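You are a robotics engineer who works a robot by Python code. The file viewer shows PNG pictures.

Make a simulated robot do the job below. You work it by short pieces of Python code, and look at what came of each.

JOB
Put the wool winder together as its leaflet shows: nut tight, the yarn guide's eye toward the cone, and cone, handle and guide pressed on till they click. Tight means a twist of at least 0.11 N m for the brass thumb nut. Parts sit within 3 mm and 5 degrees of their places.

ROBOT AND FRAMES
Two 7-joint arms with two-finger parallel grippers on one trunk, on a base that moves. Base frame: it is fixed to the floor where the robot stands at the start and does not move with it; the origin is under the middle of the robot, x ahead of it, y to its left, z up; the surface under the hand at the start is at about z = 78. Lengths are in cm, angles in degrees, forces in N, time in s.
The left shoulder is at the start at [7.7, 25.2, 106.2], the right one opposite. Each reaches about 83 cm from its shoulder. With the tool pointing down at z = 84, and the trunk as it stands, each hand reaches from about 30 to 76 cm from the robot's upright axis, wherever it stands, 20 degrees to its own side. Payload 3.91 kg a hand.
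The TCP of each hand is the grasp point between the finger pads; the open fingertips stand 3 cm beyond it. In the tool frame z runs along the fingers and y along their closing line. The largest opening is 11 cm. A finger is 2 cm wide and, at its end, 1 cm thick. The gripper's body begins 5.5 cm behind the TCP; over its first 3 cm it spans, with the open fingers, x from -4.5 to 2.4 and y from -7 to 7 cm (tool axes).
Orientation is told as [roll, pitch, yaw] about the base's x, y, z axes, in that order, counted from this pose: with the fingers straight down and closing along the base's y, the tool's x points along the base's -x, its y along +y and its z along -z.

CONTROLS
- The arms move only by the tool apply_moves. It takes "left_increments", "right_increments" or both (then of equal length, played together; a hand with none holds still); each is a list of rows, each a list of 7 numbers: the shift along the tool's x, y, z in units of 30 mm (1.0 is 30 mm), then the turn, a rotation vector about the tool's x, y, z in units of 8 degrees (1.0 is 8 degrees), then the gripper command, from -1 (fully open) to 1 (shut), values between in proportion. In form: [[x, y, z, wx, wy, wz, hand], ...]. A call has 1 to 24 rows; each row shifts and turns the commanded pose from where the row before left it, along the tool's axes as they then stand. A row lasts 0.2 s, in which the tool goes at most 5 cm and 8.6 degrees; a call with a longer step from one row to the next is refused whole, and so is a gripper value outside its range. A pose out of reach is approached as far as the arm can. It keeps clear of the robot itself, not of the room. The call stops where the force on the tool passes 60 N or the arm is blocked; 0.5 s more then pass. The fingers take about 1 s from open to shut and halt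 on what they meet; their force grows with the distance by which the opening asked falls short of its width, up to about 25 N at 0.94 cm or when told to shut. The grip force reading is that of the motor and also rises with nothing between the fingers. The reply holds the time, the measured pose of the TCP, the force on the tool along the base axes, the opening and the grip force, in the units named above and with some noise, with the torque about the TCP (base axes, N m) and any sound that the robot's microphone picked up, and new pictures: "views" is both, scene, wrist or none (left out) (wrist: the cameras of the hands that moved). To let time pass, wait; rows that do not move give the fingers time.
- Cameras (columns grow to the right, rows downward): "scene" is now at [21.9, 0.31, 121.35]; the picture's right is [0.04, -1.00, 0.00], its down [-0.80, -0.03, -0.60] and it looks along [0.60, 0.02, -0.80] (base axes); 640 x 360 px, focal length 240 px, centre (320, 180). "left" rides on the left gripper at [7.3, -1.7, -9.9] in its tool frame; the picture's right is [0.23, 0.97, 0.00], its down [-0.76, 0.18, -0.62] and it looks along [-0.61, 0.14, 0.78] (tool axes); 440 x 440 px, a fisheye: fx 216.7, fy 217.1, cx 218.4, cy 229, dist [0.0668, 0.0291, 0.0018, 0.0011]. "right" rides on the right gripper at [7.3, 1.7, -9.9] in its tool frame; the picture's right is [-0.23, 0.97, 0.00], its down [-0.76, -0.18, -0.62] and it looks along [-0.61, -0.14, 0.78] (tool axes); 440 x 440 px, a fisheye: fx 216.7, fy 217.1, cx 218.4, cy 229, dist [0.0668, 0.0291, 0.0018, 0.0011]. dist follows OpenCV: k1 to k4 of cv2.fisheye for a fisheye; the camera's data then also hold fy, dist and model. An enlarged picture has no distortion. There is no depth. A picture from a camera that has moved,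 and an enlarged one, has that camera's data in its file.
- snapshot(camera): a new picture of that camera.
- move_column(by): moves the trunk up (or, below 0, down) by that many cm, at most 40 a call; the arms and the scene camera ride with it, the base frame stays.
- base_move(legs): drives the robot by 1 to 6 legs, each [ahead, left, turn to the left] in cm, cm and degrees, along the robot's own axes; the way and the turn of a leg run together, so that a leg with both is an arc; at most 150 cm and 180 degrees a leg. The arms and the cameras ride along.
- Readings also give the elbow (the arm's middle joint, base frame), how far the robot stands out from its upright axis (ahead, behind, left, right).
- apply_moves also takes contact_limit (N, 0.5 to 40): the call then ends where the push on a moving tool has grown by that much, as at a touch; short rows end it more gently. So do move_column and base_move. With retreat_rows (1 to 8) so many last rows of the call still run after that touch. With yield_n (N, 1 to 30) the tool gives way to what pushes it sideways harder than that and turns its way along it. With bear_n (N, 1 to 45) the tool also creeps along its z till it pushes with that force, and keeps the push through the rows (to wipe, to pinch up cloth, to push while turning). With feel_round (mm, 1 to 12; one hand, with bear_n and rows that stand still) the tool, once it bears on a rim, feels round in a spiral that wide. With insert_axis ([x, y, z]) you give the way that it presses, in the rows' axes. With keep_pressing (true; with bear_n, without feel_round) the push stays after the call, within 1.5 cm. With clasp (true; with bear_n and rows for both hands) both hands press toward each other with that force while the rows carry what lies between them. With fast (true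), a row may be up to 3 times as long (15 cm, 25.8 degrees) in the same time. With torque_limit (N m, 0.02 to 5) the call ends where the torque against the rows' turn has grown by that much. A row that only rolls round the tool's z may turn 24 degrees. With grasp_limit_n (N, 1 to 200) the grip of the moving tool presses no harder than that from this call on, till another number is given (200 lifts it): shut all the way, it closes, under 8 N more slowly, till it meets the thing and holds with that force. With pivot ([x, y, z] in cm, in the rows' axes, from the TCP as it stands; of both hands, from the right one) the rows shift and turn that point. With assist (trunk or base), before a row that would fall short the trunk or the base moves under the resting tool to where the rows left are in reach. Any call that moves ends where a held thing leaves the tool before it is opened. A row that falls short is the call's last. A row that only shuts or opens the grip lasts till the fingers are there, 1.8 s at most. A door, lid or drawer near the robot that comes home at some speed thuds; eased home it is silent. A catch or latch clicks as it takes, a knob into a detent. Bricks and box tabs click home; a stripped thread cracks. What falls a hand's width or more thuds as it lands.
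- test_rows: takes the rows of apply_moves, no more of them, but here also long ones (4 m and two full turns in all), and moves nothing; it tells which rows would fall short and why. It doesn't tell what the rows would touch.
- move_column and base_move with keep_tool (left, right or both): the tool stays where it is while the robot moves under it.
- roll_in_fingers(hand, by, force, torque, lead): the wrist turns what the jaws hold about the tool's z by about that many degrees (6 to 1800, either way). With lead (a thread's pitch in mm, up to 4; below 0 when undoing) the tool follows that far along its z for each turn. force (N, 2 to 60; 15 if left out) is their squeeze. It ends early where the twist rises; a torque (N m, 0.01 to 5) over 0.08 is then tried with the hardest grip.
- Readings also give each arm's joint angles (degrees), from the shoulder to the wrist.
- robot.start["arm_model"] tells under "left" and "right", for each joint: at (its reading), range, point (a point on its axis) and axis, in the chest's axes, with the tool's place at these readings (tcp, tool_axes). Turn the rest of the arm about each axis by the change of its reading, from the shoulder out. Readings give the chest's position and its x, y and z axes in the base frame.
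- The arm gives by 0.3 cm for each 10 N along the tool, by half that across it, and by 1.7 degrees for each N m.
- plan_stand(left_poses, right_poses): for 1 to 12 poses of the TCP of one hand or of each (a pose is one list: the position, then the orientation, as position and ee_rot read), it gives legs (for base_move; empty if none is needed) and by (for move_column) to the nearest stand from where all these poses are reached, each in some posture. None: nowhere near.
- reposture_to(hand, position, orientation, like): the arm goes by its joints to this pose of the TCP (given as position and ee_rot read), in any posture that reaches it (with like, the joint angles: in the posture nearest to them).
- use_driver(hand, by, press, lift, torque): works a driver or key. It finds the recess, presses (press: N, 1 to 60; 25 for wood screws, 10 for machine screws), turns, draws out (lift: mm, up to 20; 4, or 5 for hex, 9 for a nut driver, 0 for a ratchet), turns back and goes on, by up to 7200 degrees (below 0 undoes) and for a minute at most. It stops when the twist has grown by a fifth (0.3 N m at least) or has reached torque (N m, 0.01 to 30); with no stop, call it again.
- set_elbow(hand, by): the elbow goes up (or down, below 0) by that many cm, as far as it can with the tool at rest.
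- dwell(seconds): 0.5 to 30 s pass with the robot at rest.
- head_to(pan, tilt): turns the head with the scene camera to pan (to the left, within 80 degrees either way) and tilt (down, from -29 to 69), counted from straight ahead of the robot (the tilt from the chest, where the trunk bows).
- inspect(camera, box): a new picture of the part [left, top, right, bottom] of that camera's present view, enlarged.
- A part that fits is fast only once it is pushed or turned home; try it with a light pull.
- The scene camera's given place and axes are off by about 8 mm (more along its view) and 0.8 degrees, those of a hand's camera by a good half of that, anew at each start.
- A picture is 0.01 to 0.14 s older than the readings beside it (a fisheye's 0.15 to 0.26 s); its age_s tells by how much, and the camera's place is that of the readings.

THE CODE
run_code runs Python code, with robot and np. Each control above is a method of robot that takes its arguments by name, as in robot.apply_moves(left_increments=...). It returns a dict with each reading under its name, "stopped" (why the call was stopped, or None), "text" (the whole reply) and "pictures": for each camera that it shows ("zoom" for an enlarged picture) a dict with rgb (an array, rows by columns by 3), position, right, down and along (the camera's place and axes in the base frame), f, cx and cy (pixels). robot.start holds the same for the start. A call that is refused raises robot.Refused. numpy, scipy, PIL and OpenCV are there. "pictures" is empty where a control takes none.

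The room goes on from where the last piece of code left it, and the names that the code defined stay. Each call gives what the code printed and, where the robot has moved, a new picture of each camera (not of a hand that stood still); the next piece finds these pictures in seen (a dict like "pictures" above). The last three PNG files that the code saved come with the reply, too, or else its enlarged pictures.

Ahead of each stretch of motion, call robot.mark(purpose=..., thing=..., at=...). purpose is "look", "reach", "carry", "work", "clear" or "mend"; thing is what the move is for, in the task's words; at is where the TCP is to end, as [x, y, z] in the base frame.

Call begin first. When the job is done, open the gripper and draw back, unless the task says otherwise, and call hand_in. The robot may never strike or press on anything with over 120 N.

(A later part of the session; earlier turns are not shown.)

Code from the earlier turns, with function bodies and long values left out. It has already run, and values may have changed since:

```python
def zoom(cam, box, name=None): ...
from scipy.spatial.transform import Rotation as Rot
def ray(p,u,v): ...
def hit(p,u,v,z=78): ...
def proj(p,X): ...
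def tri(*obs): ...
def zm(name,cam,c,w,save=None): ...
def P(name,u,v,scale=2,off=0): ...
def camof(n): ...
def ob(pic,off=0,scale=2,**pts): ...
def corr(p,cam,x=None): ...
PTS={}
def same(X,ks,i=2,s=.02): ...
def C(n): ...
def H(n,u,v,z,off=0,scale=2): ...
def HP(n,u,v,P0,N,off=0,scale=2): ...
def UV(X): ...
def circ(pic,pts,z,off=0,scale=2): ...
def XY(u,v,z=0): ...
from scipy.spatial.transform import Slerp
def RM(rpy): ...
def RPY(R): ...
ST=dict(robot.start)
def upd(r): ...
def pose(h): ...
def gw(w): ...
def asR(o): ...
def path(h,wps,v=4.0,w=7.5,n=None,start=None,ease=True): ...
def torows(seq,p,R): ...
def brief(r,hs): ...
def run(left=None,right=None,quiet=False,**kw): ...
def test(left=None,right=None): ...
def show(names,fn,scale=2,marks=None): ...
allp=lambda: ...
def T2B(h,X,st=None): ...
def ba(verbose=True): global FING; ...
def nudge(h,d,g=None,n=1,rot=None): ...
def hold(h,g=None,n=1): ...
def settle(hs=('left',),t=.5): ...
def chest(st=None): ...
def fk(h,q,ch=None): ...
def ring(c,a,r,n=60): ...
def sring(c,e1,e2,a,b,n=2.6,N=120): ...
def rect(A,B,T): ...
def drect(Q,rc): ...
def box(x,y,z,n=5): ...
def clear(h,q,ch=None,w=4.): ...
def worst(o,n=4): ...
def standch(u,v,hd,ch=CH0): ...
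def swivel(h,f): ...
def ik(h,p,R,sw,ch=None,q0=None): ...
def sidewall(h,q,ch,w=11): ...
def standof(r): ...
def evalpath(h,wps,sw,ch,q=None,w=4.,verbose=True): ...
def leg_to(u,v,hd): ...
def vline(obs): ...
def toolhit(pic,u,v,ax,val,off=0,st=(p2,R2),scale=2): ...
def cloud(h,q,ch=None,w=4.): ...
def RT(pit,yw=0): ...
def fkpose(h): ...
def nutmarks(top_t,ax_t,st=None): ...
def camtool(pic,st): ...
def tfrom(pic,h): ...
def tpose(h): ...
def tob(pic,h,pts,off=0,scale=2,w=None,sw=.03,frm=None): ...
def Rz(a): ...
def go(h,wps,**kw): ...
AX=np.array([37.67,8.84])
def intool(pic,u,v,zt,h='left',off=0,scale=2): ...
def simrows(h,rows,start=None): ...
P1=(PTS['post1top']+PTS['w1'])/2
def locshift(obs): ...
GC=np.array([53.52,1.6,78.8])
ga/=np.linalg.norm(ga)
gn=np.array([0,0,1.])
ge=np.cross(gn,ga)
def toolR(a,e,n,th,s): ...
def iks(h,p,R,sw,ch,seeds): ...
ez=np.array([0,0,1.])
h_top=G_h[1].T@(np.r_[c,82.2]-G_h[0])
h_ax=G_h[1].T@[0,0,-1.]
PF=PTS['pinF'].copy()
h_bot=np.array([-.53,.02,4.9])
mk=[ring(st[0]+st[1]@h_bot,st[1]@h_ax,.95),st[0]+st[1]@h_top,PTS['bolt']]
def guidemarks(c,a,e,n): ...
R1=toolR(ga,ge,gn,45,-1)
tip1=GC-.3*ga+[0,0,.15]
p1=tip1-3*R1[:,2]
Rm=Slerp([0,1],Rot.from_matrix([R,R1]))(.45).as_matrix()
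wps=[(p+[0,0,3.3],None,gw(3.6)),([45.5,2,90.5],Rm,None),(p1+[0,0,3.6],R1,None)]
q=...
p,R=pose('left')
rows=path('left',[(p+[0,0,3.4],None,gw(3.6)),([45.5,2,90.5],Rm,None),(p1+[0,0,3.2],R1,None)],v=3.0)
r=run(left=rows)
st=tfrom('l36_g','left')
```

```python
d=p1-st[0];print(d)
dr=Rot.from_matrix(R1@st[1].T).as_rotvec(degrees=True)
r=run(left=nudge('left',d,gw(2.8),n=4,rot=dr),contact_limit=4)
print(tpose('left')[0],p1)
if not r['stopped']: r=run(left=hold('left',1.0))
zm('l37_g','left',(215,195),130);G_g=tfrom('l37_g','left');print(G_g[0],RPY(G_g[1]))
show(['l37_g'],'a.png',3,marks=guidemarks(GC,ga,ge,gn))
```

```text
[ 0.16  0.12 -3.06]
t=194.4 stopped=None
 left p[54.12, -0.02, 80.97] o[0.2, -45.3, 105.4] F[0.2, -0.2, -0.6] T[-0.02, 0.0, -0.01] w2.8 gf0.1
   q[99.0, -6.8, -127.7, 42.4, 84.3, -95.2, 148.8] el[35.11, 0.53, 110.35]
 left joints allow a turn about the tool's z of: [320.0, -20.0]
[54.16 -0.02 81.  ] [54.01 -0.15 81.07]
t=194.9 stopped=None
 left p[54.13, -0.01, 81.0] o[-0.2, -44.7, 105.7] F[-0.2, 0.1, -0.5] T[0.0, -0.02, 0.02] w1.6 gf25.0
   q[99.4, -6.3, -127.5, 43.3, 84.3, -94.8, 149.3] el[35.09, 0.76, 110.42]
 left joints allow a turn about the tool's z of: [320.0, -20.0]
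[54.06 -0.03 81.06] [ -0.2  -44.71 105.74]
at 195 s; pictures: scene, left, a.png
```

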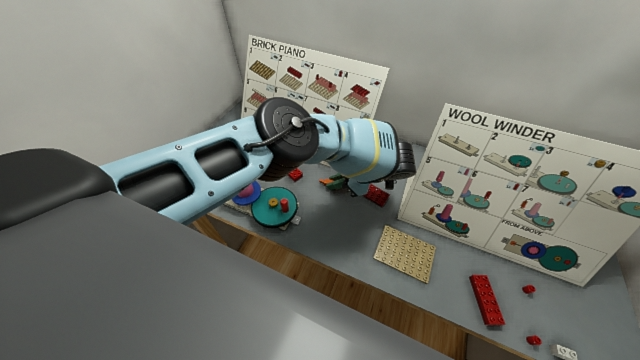

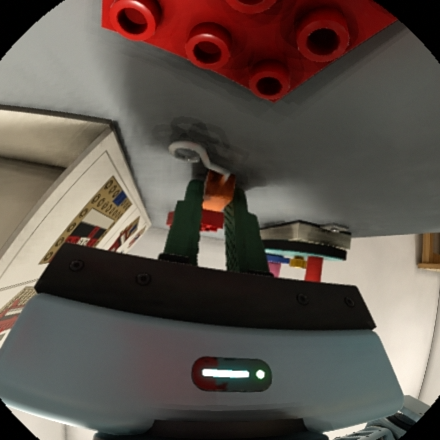

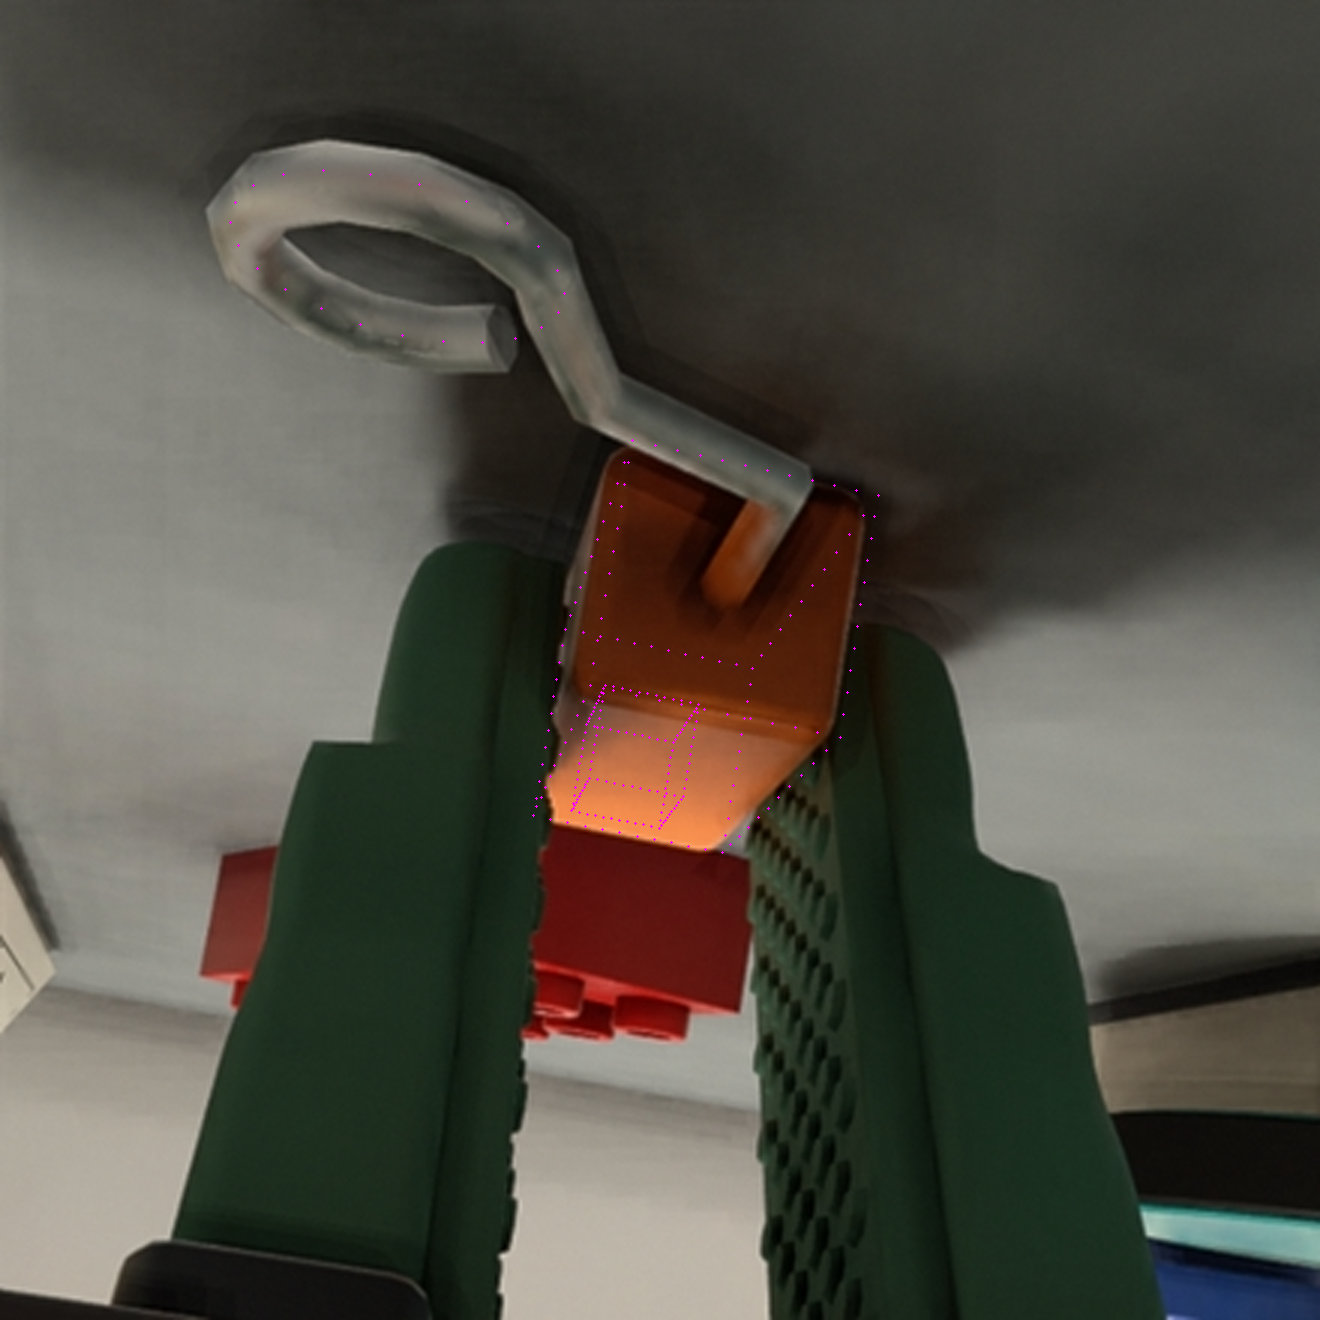

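```python
c_t=G_g[1].T@(GC-G_g[0]);c_t[1]=0;a_t=G_g[1].T@ga;a_t[1]=0;a_t/=np.linalg.norm(a_t);e_t=np.array([0,-1.,0]);n_t=np.cross(a_t,e_t);print(c_t,a_t,n_t,G_g[1].T@gn,G_g[1].T@ge)
ba_dir=(PTS['w2']-PTS['sq'])*[1,1,0];ba_dir/=np.linalg.norm(ba_dir);print('base axis',np.degrees(np.arctan2(ba_dir[0],-ba_dir[1])))
Rg=np.stack([ez,ba_dir,np.cross(ez,ba_dir)],1)@np.stack([a_t,e_t,n_t],1).T;print(RPY(Rg))
peg_t=c_t-3.5*a_t;SQ=PTS['sq'].copy()
tg=SQ+[0,0,2.0]-Rg@peg_t;print(tg)
p,R=pose('left');sl=Slerp([0,1],Rot.from_matrix([R,Rg]))
wps=[(p+[-.6,0,3.5],None,None),([49,9,90],sl(.45).as_matrix(),None),([43,23,90.3],sl(.9).as_matrix(),None),(tg,Rg,None)]
rows=path('left',wps,v=3.2,w=7.5);print(len(rows));test(left=rows)
q=ST['left_joint angles']
for p_,R_ in simrows('left',rows)[1::2]+[(tg-[0,0,3.4],Rg)]:
    q,e=ik('left',p_,R_,62,None,q);parts,f=cloud('left',q,w=1.6);Gd=np.vstack(guidemarks(p_+R_@c_t,R_@a_t,R_@e_t,R_@n_t));X=np.vstack(list(parts.values())+[Gd]);Y=X[X[:,2]<92.5]
    print(p_,round(e,1),q.round(0),worst(clear('left',q,w=1.6),2),'cone',round(np.linalg.norm(Y[:,:2]-P1[:2],axis=1).min(),1),'low',round(X[:,2].min(),1))
```

```text
[0.37 0.   2.81] [ 0.71  0.   -0.7 ] [-0.7  -0.   -0.71] [-0.7  -0.   -0.71] [ 0. -1.  0.]
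base axis 11.14745513871285
[-0.   45.29 11.15]
[36.8  24.75 87.41]
20
every row is in reach
[53.33  0.03 84.99] 0.0 [ 105.   -1. -123.   57.   84.  -98.  152.] {'hand-winder': 3.5, 'hand-brick': 5.5} cone 19.8 low 81.8
[52.21  1.35 87.29] 0.0 [ 111.    8. -122.   69.   89.  -93.  143.] {'hand-winder': 6.0, 'hand-brick': 7.7} cone 18.6 low 83.5
[51.04  3.99 88.89] 0.0 [ 116.   16. -122.   77.   93.  -88.  129.] {'hand-brick': 9.1, 'hand-winder': 10.7} cone 16.3 low 84.6
[49.79  7.18 89.79] 0.0 [ 118.   23. -123.   80.   99.  -84.  112.] {'hand-brick': 9.6, 'wrist-brick': 13.5} cone 13.5 low 84.9
[48.47 10.31 90.06] 0.0 [ 119.   29. -123.   80.  105.  -83.   93.] {'hand-brick': 10.0, 'wrist-brick': 13.5} cone 10.9 low 84.7
[47.26 14.32 90.18] 0.0 [ 118.   34. -124.   75.  110.  -85.   72.] {'hand-brick': 10.4, 'wrist-brick': 12.9} cone 8.0 low 84.5
[45.88 18.6  90.26] 0.0 [ 116.   37. -123.   68.  115.  -91.   50.] {'hand-brick': 10.9, 'wrist-brick': 11.8} cone 6.9 low 84.5
[43.94 22.11 90.3 ] 0.0 [ 113.   38. -122.   60.  117.  -99.   31.] {'wrist-brick': 10.7, 'hand-brick': 10.9} cone 6.2 low 84.7
[40.02 24.12 89.1 ] 0.0 [ 110.   42. -121.   61.  117. -103.   19.] {'wrist-brick': 11.1, 'elbow-side': 11.9} cone 4.1 low 83.7
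[36.8  24.75 87.41] 0.0 [ 108.   46. -121.   65.  115. -103.   15.] {'elbow-side': 10.2, 'fore-side': 11.5} cone 4.4 low 82.2
[36.8  24.75 84.01] 0.0 [ 102.   44. -118.   61.  113. -101.   13.] {'wrist-brick': 10.3, 'elbow-side': 11.2} cone 4.4 low 78.8
at 195 s; pictures: scene
```

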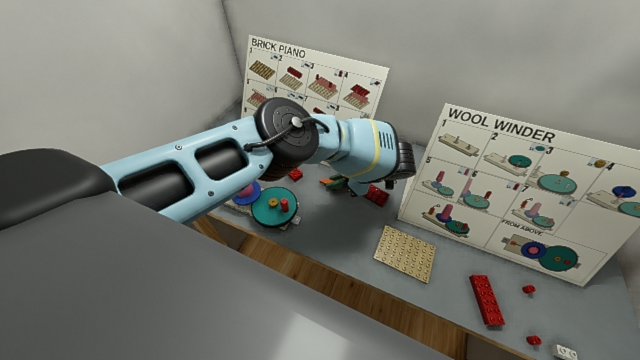

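```python
robot.mark(purpose='carry',thing='yarn guide',at=[36.8,24.75,84.0])
r=run(left=rows);settle();fkpose('left')
zm('l38_g','left',(220,205),110);st=tfrom('l38_g','left');print(st[0],RPY(st[1]))
def gm(st): p_,R_=st;return guidemarks(p_+R_@c_t,R_@a_t,R_@e_t,R_@n_t)
nb_=np.cross(ez,ba_dir);sqm=np.array([SQ+.45*(i*ba_dir+j*nb_) for i in(-1,1) for j in(-1,1)])
mk=gm(st)+[sqm,PTS['c1'],PTS['c4']]
show(['l38_g'],'a.png',3,marks=mk)
show([zm('s38','scene',(228,178),70)],'b.png',2,marks=mk)
```

```text
t=199.4 stopped=None
 left p[36.74, 24.7, 87.55] o[0.8, 45.5, 12.0] F[0.0, -0.3, -0.5] T[0.02, 0.02, 0.0] w1.59 gf25.4
   q[102.7, 47.6, -110.2, 65.3, 109.2, -107.4, 17.3] el[22.12, 27.13, 114.34]
 left joints allow a turn about the tool's z of: [190.0, -160.0]
t=199.9 stopped=None
 left p[36.74, 24.69, 87.51] o[0.8, 45.5, 12.0] F[-1.0, -0.1, -0.3] T[0.02, -0.03, 0.02] w1.59 gf24.6
   q[102.7, 47.6, -110.2, 65.3, 109.2, -107.3, 17.3] el[22.39, 27.31, 114.49]
fk err [0.11 0.04 0.06] swivel 69.8 uv [40.87 17.01 87.51] {'elbow-side': 10.0, 'fore-side': 11.0, 'wrist-brick': 11.8, 'upper-side': 12.6, 'hand-brick': 13.9, 'hand-side': 17.6}
[36.71 24.77 87.62] [ 0.86 45.5  12.06]
at 200 s; pictures: scene, left, a.png, b.png
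```

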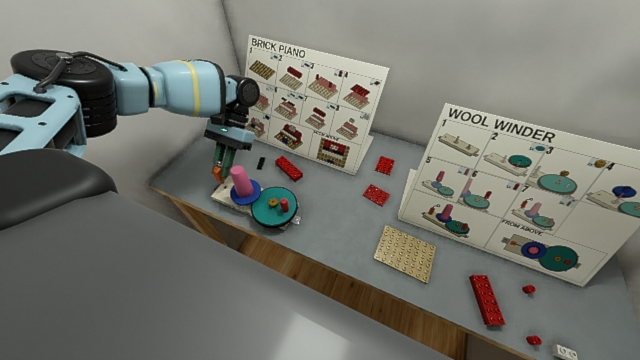

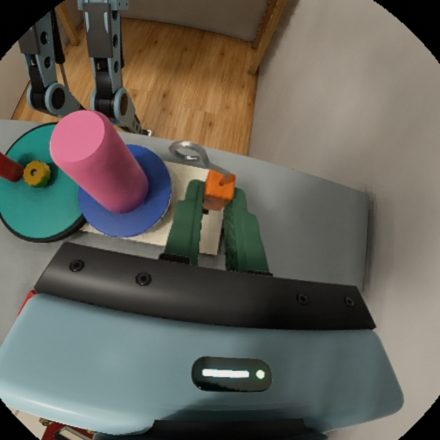

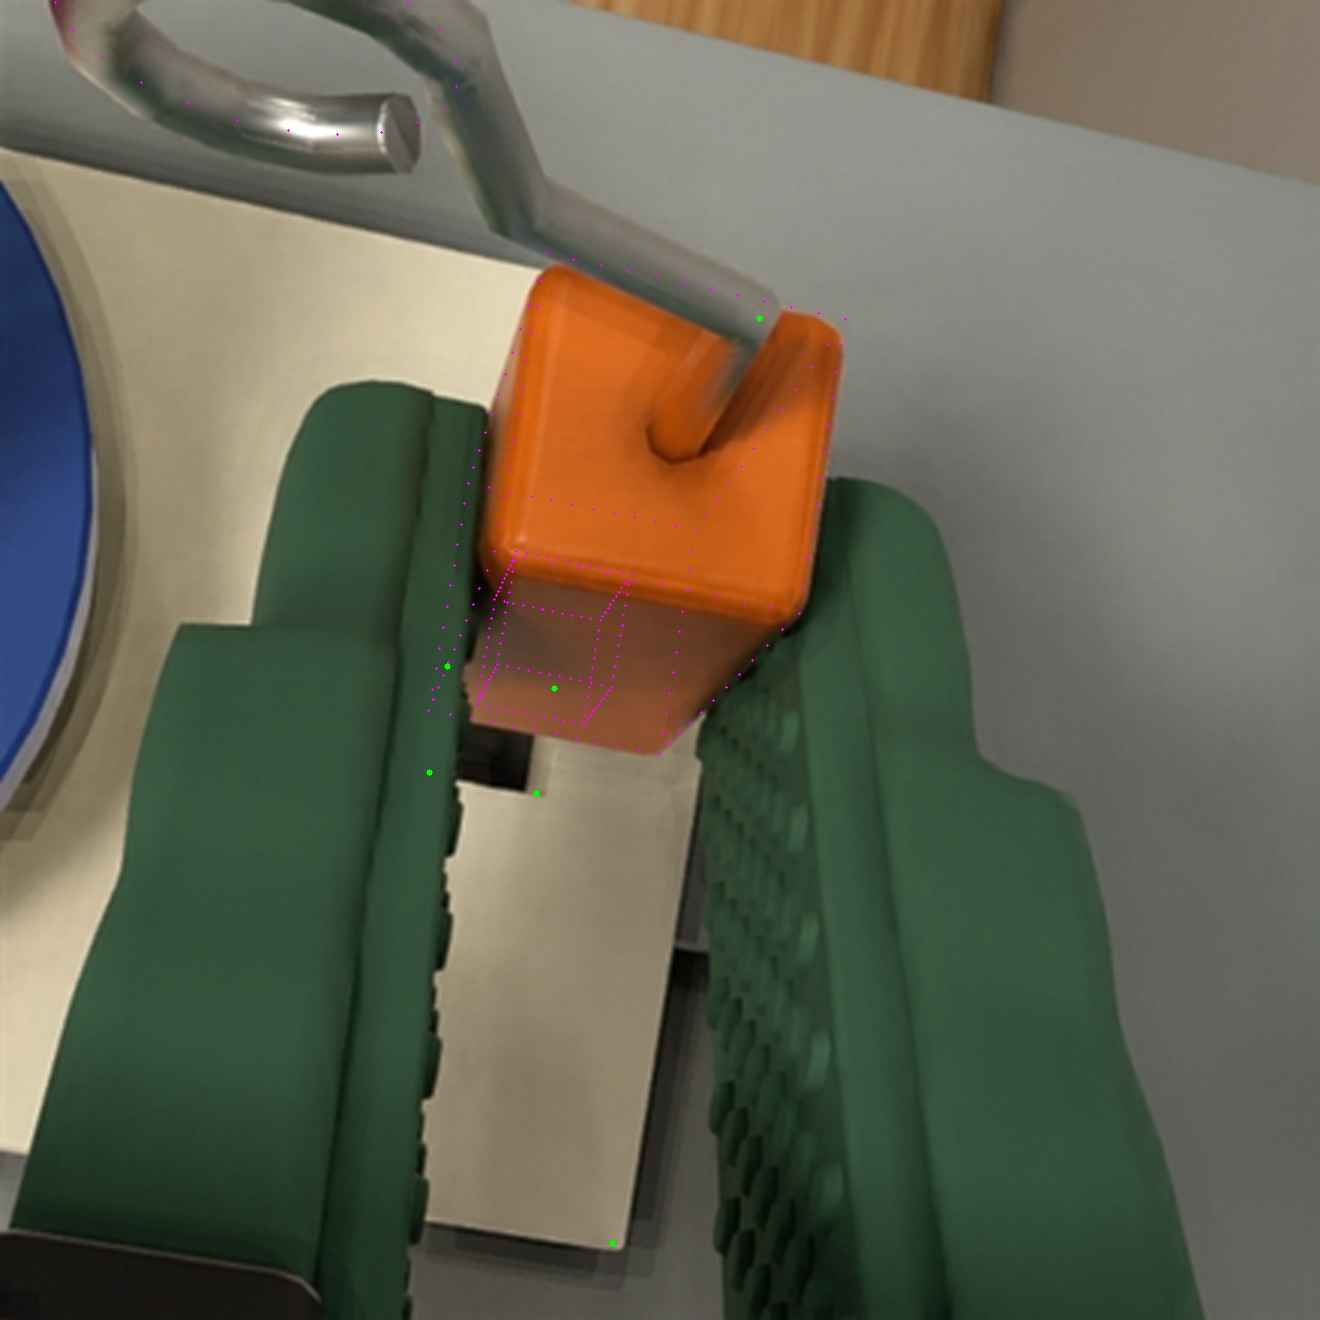

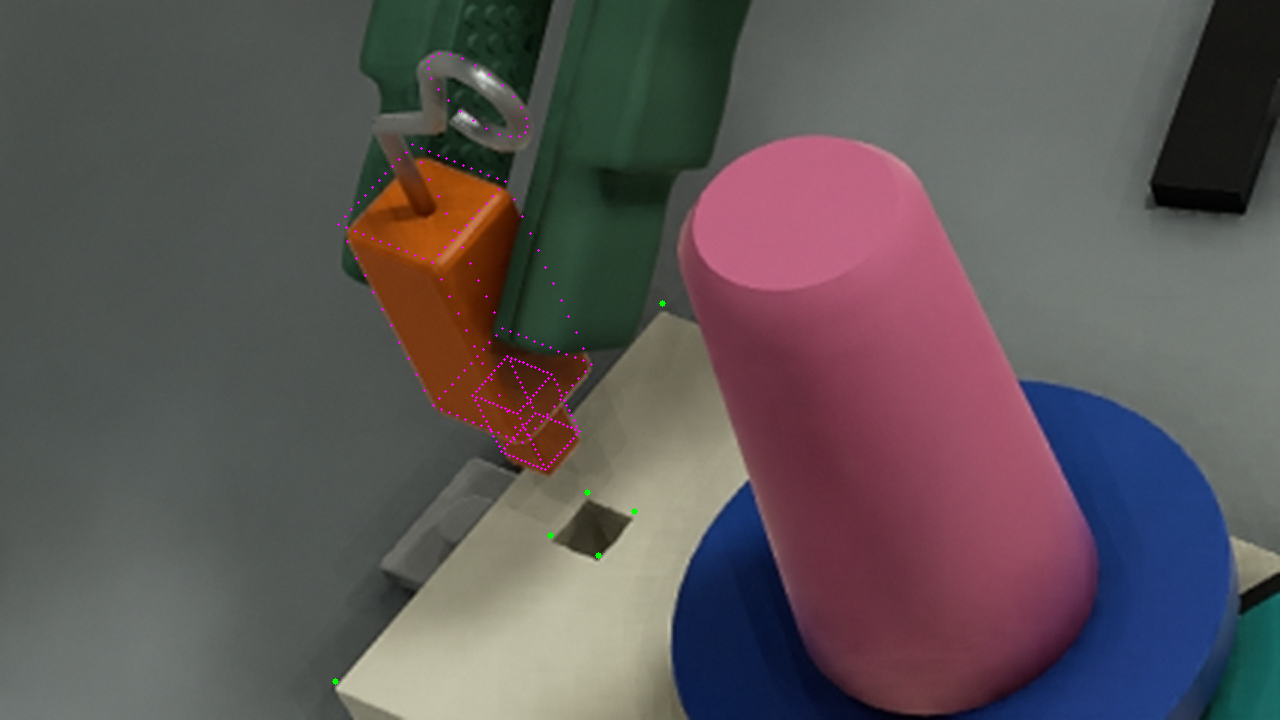

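```python
sh=H('l38_g',623,1249,PTS['c1'][2],scale=3)-PTS['c1'];print(sh)
dr=Rot.from_matrix(Rg@st[1].T).as_rotvec(degrees=True);print(dr)
tg=SQ+sh+[0,0,.9]-Rg@peg_t;d=tg-st[0];print(d)
robot.mark(purpose='work',thing='yarn guide',at=[36.8,24.8,84.0])
rows=nudge('left',d,n=2,rot=dr)+nudge('left',[0,0,-2.1],n=7)
r=run(left=rows,contact_limit=3)
zm('l39_g','left',(220,205),110);st=tfrom('l39_g','left');print(st[0],RPY(st[1]),'peg tip',st[0]+st[1]@peg_t,SQ)
mk=gm(st)+[sqm,PTS['c1'],PTS['c4']]
show(['l39_g'],'a.png',3,marks=mk)
show([zm('s39','scene',(224,186),54)],'b.png',2,marks=[sqm])
```

```text
[0.01 0.1  0.  ]
[-0.55 -0.33 -0.3 ]
[ 0.1   0.09 -1.31]
t=202.2 stopped=None
 left p[36.89, 24.76, 84.25] o[-0.4, 45.4, 10.8] F[0.3, 0.8, 0.2] T[-0.03, -0.02, 0.03] w1.59 gf24.5
   q[98.4, 45.1, -109.7, 60.3, 108.2, -104.7, 13.8] el[22.8, 26.19, 112.17]
 left joints allow a turn about the tool's z of: [180.0, -160.0]
[36.77 24.83 84.22] [-0.3  45.4  10.73] peg tip [34.55 24.38 79.01] [34.59 24.32 80.2 ]
at 202 s; pictures: scene, left, a.png, b.png
```

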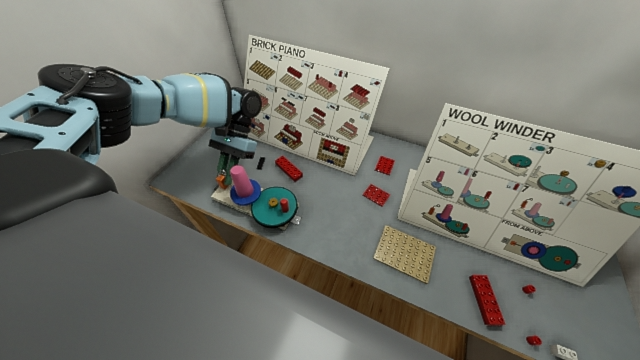

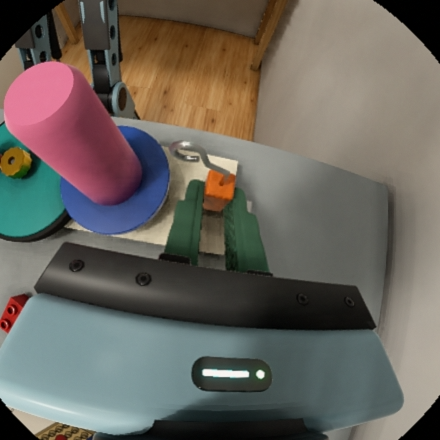

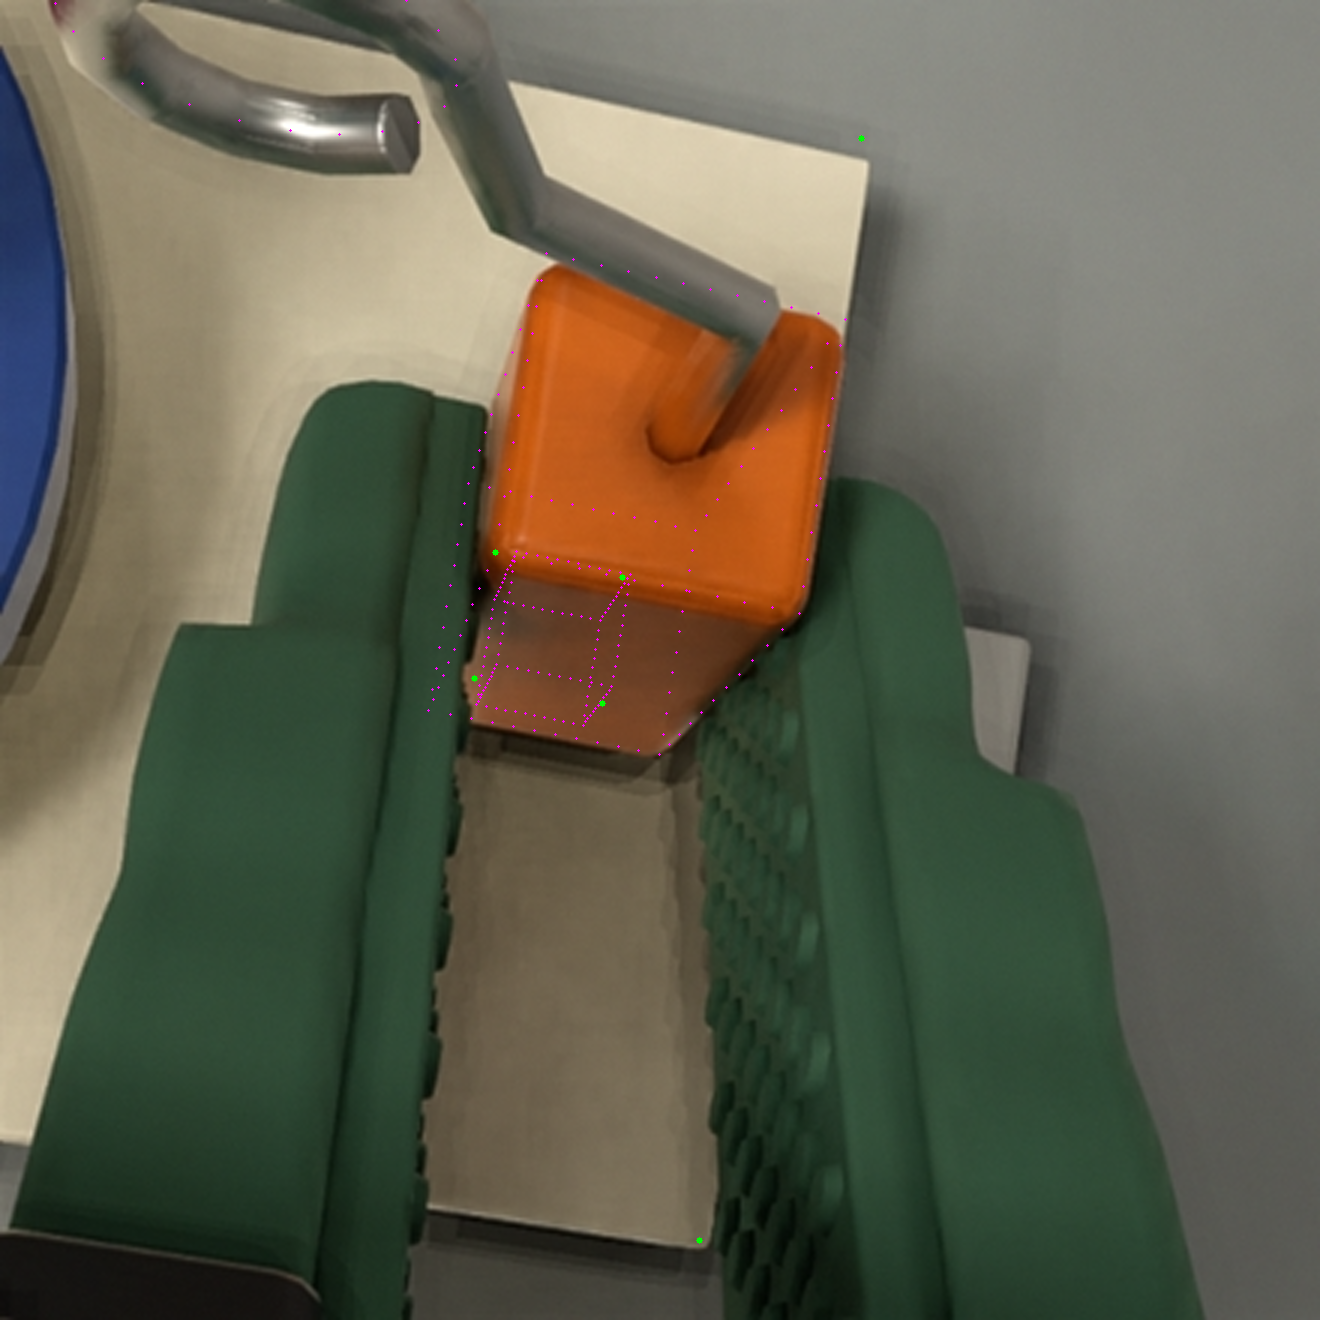

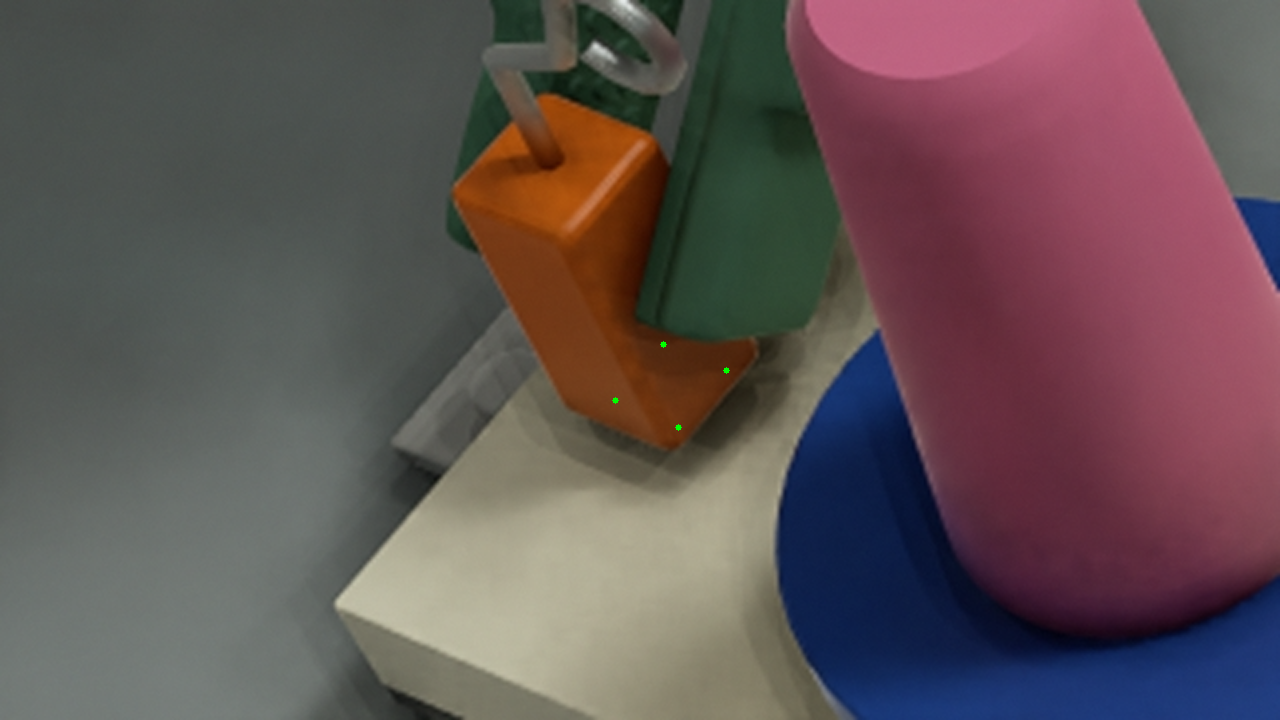

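```python
r=run(left=hold('left',n=5),bear_n=20,insert_axis=[float(-x) for x in a_t])
zm('l40_g','left',(220,205),110);st=tfrom('l40_g','left');print(st[0],RPY(st[1]),'peg tip',st[0]+st[1]@peg_t)
show(['l40_g'],'a.png',2,marks=gm(st))
show([zm('s40','scene',(224,182),60)],'b.png',2,marks=guidemarks(SQ+[0,0,2.1],ez,ba_dir,nb_))
```

```text
t=203.3 stopped=None
 left p[36.86, 24.77, 84.01] o[-0.2, 45.8, 10.9] F[-2.2, 3.3, 19.5] T[0.03, 0.19, -0.07] w1.59 gf24.8
   q[97.7, 44.1, -109.5, 58.6, 107.9, -105.1, 13.1] el[23.32, 26.23, 112.04]
 left joints allow a turn about the tool's z of: [180.0, -160.0]
 heard: snap
[36.94 24.85 83.92] [-0.05 45.7  10.87] peg tip [34.69 24.41 78.72]
at 203 s; pictures: scene, a.png, b.png
```

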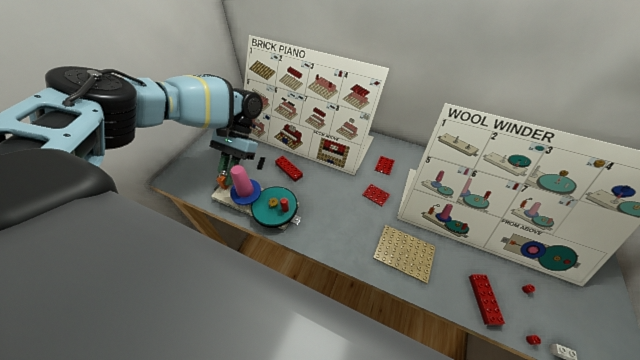

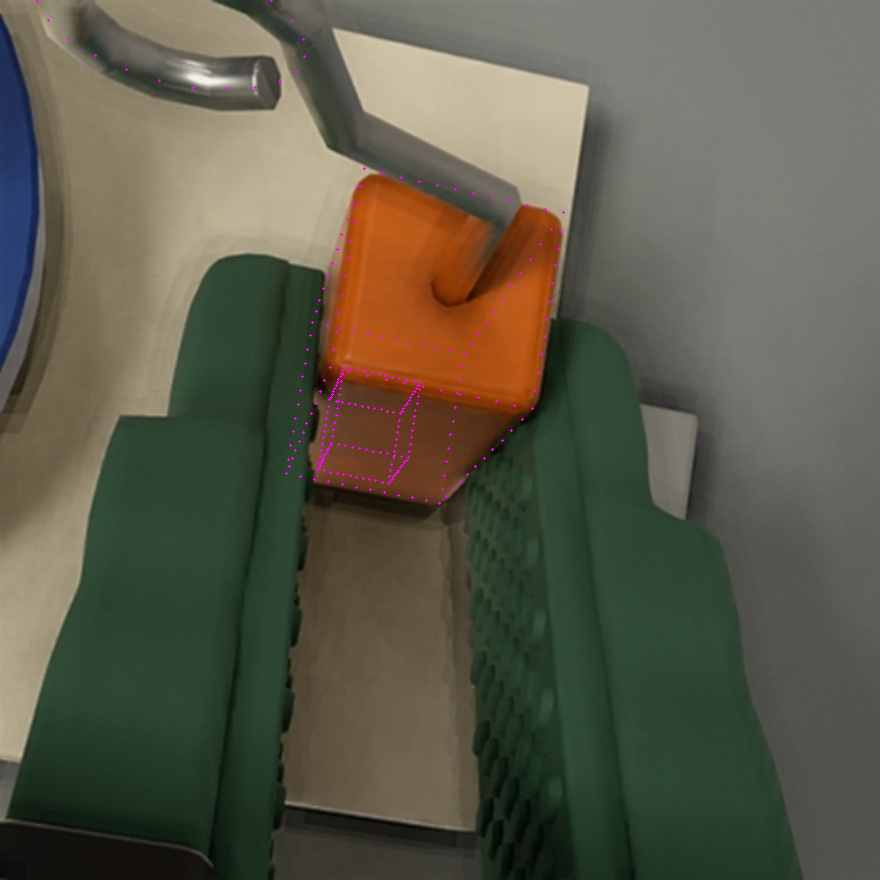

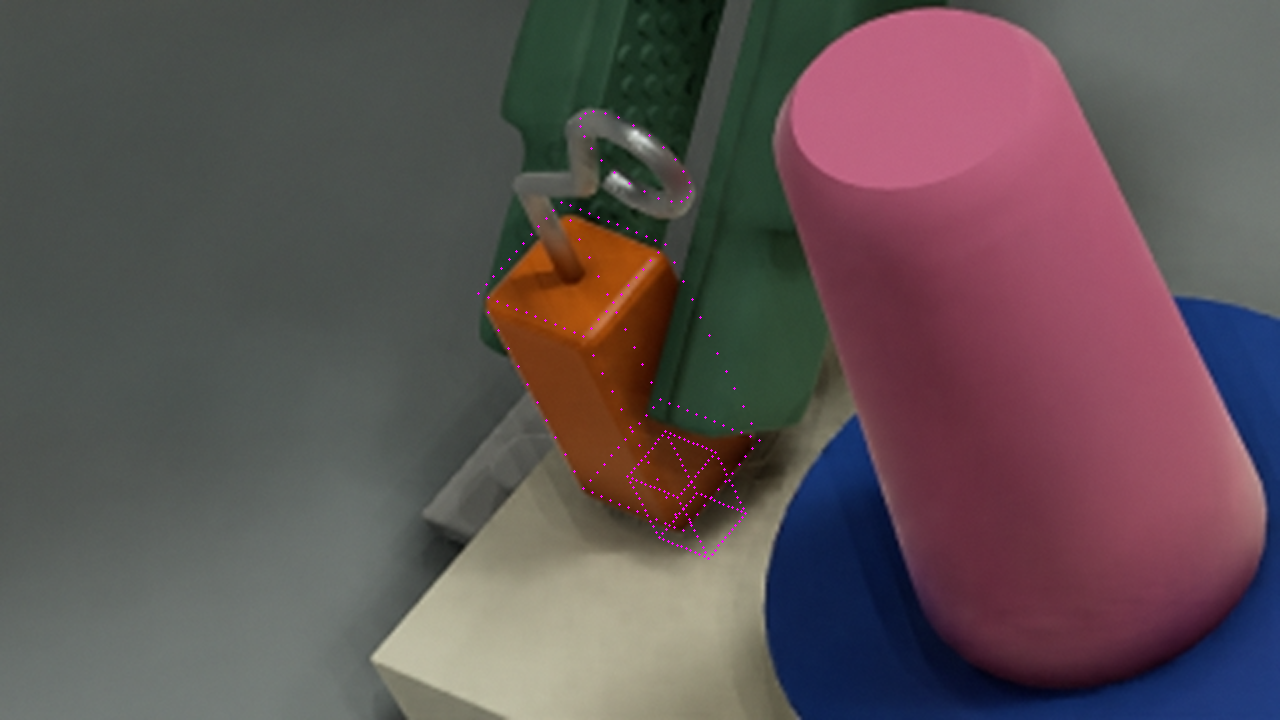

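```python
robot.mark(purpose='clear',thing='yarn guide',at=[46.0,12.0,103.0])
r=run(left=nudge('left',[0,0,.5],gw(2.6))+hold('left',gw(2.6)),quiet=True)
p,R=pose('left');print(p)
rows=path('left',[(p-4.5*R[:,2],None,None),(p-7.5*R[:,2]+[0,0,4],Rz(11.2)@RM([0,38,0]),gw(5)),([46,12,103],Rz(11.2)@RM([0,8,0]),-1.)],v=3.0)
test(left=rows)
r=run(left=rows);settle();fkpose('left')
zm('l41','left',(235,90),170);zm('s41','scene',(255,195),120)
mk=[ring(np.r_[P1[:2],82.85],ez,3.97),ring(np.r_[P1[:2],82.85+8.8],ez,1.3),ring(np.r_[PF[:2],81.55+4.2],ez,.7),[*AX,83.15],ring(np.r_[AX,81.5],ez,5.9)]+guidemarks(SQ+[0,0,2.1],ez,ba_dir,nb_)[:12]
show(['l41'],'a.png',3,marks=mk);show(['s41'],'b.png',2)
```

```text
[36.97 24.6  83.73]
every row is in reach
t=206.8 stopped=None
 left p[45.98, 12.25, 103.08] o[0.2, 7.9, 11.3] F[0.4, 0.7, -0.5] T[-0.02, -0.01, -0.03] w11.0 gf0.0
   q[120.2, 49.1, -97.9, 95.5, 101.5, -94.0, 46.8] el[21.51, 28.11, 122.57]
 left joints allow a turn about the tool's z of: [220.0, -130.0]
t=207.3 stopped=None
 left p[45.98, 12.25, 103.08] o[-0.1, 8.0, 11.3] F[-0.1, -0.5, 0.9] T[0.0, 0.0, -0.01] w11.0 gf0.0
   q[120.2, 49.1, -97.9, 95.4, 101.6, -94.0, 46.7] el[21.51, 28.11, 122.57]
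fk err [ 0.11 -0.   -0.01] swivel 85.1 uv [ 47.49   3.   103.08] {'elbow-side': 10.1, 'upper-side': 12.1, 'fore-side': 14.7, 'hand-brick': 20.4, 'wrist-brick': 23.4, 'wrist-wall': 26.3}
at 207 s; pictures: scene, left, a.png, b.png
```

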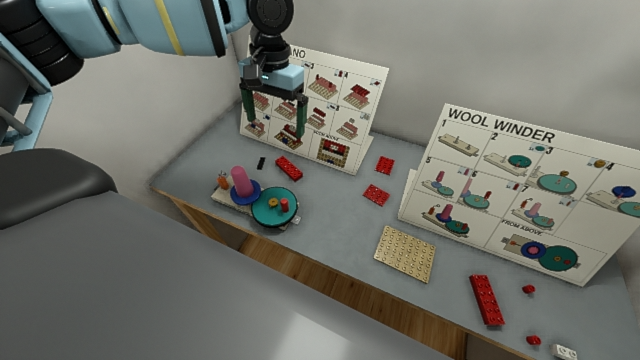

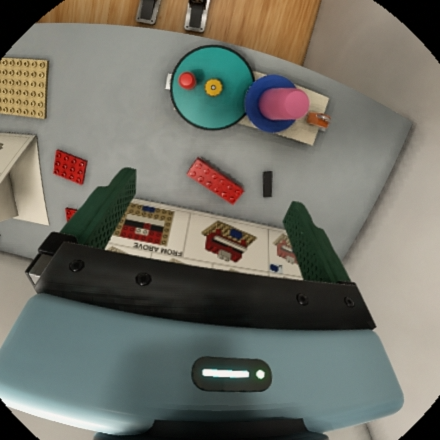

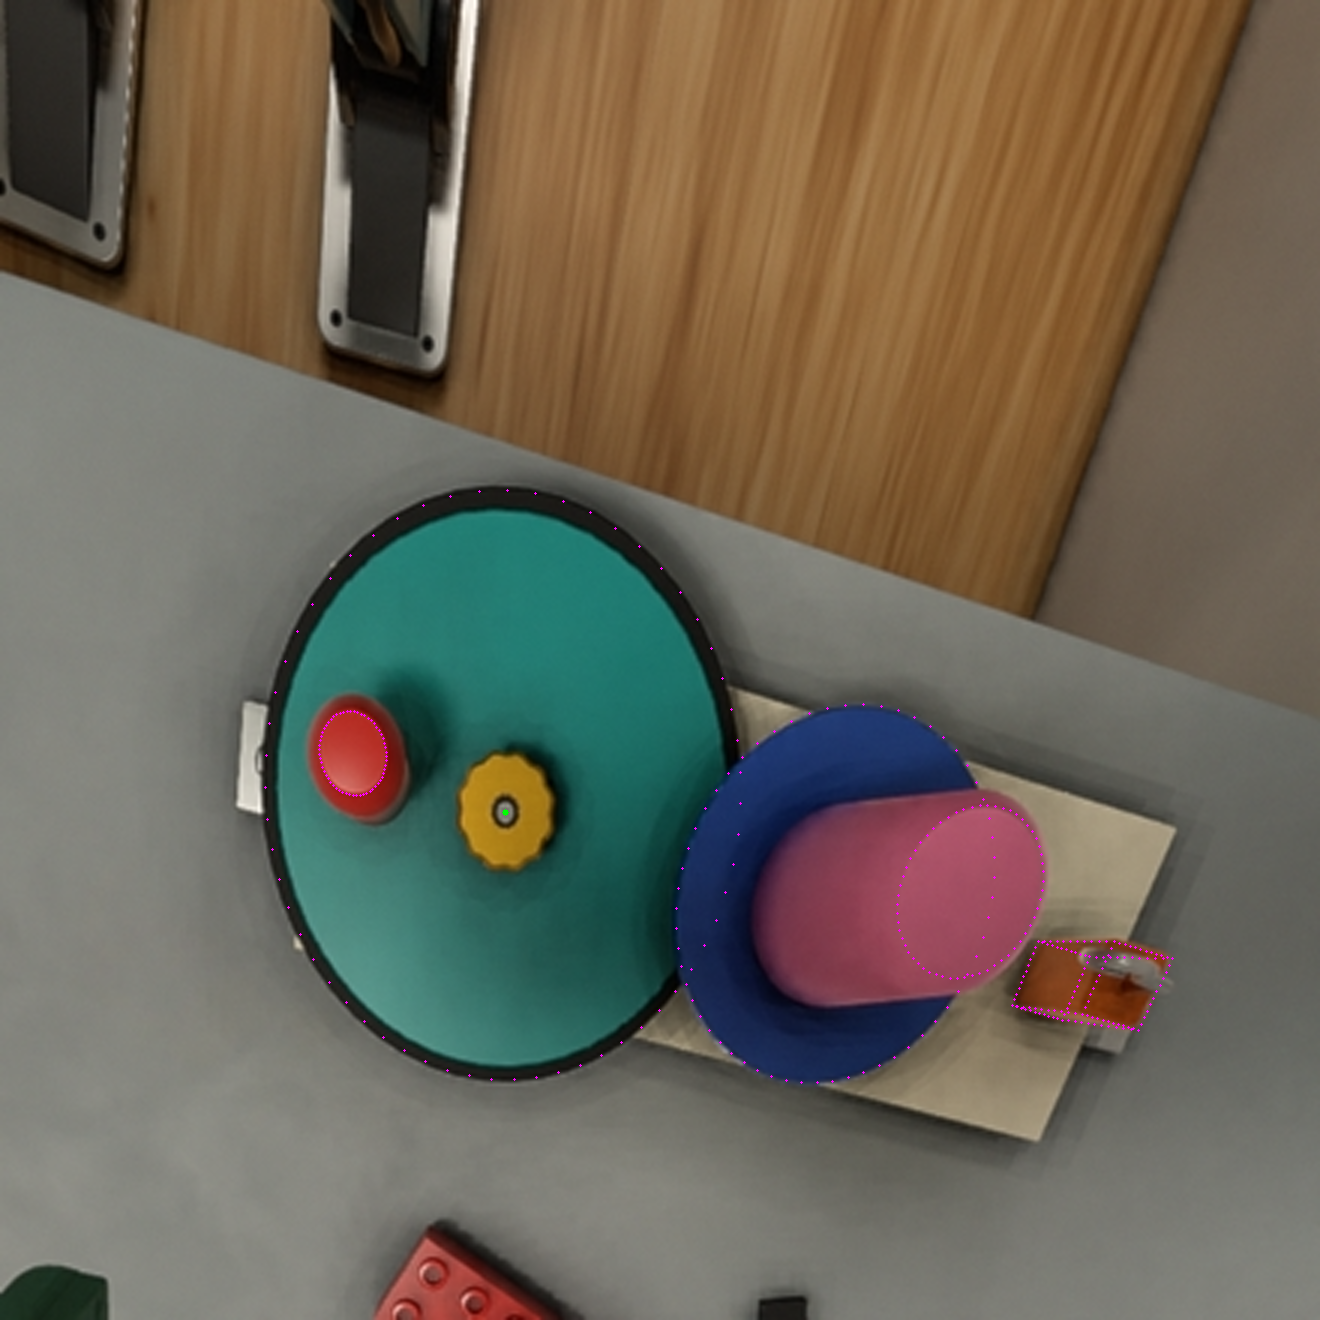

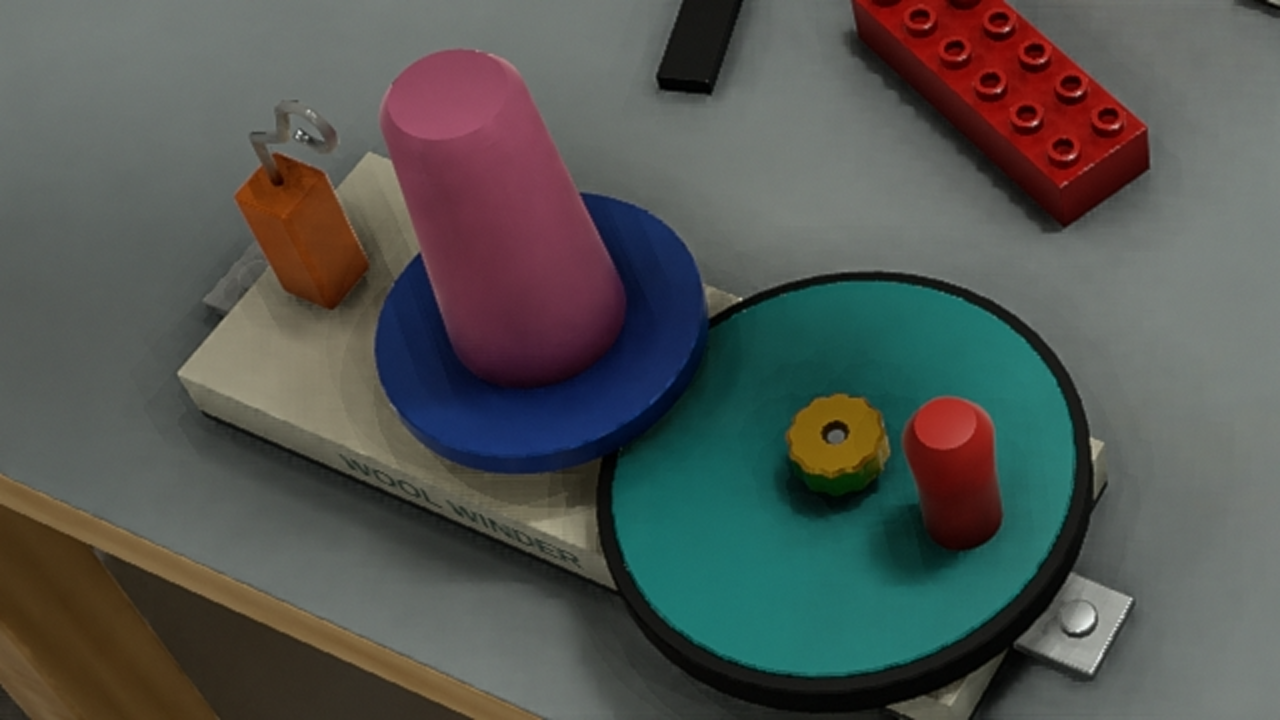

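```python
zm('s42','scene',(430,200),420)
show(['s42'],'a.png',2,marks=[PTS[k] for k in('wtl','btr','lfl','blr','sA','sB','sC','sD','rp1','rp2','rp3','q1','q2','rb1','rb2','rr','wb1')])
```

```text
at 207 s; pictures: a.png
```

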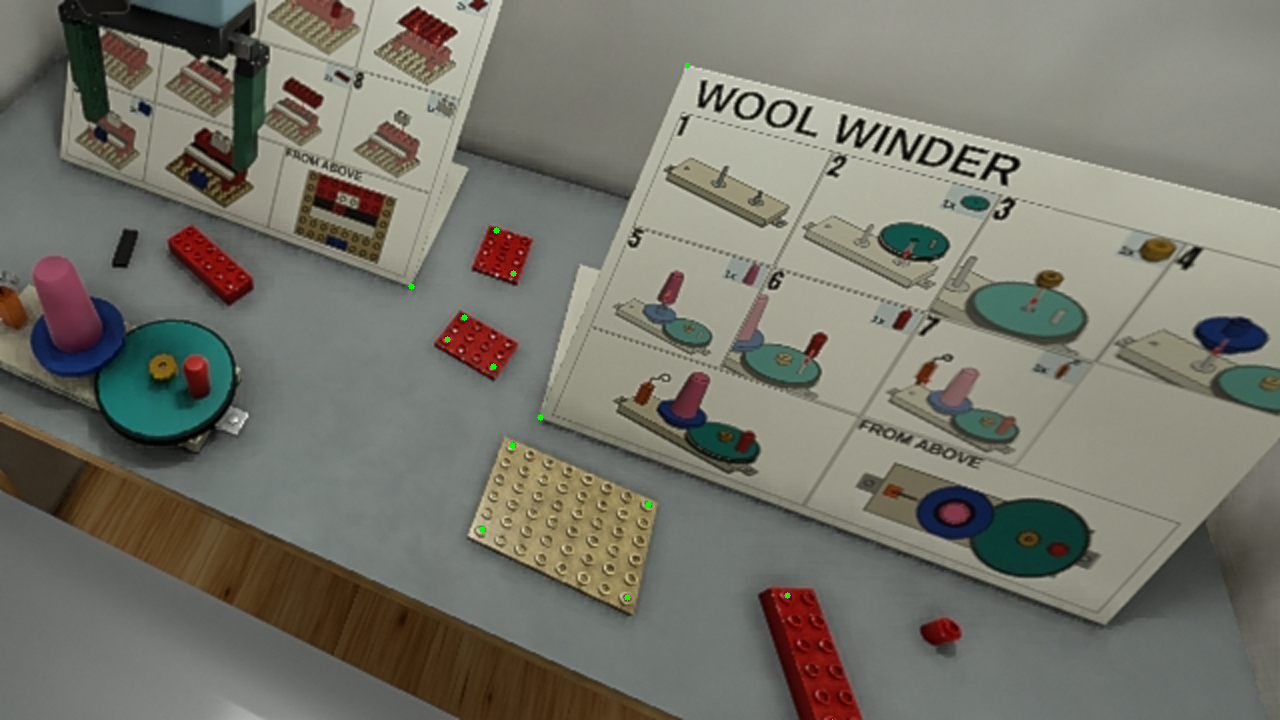

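Request:
hand_in()

```text
Handed in.
```

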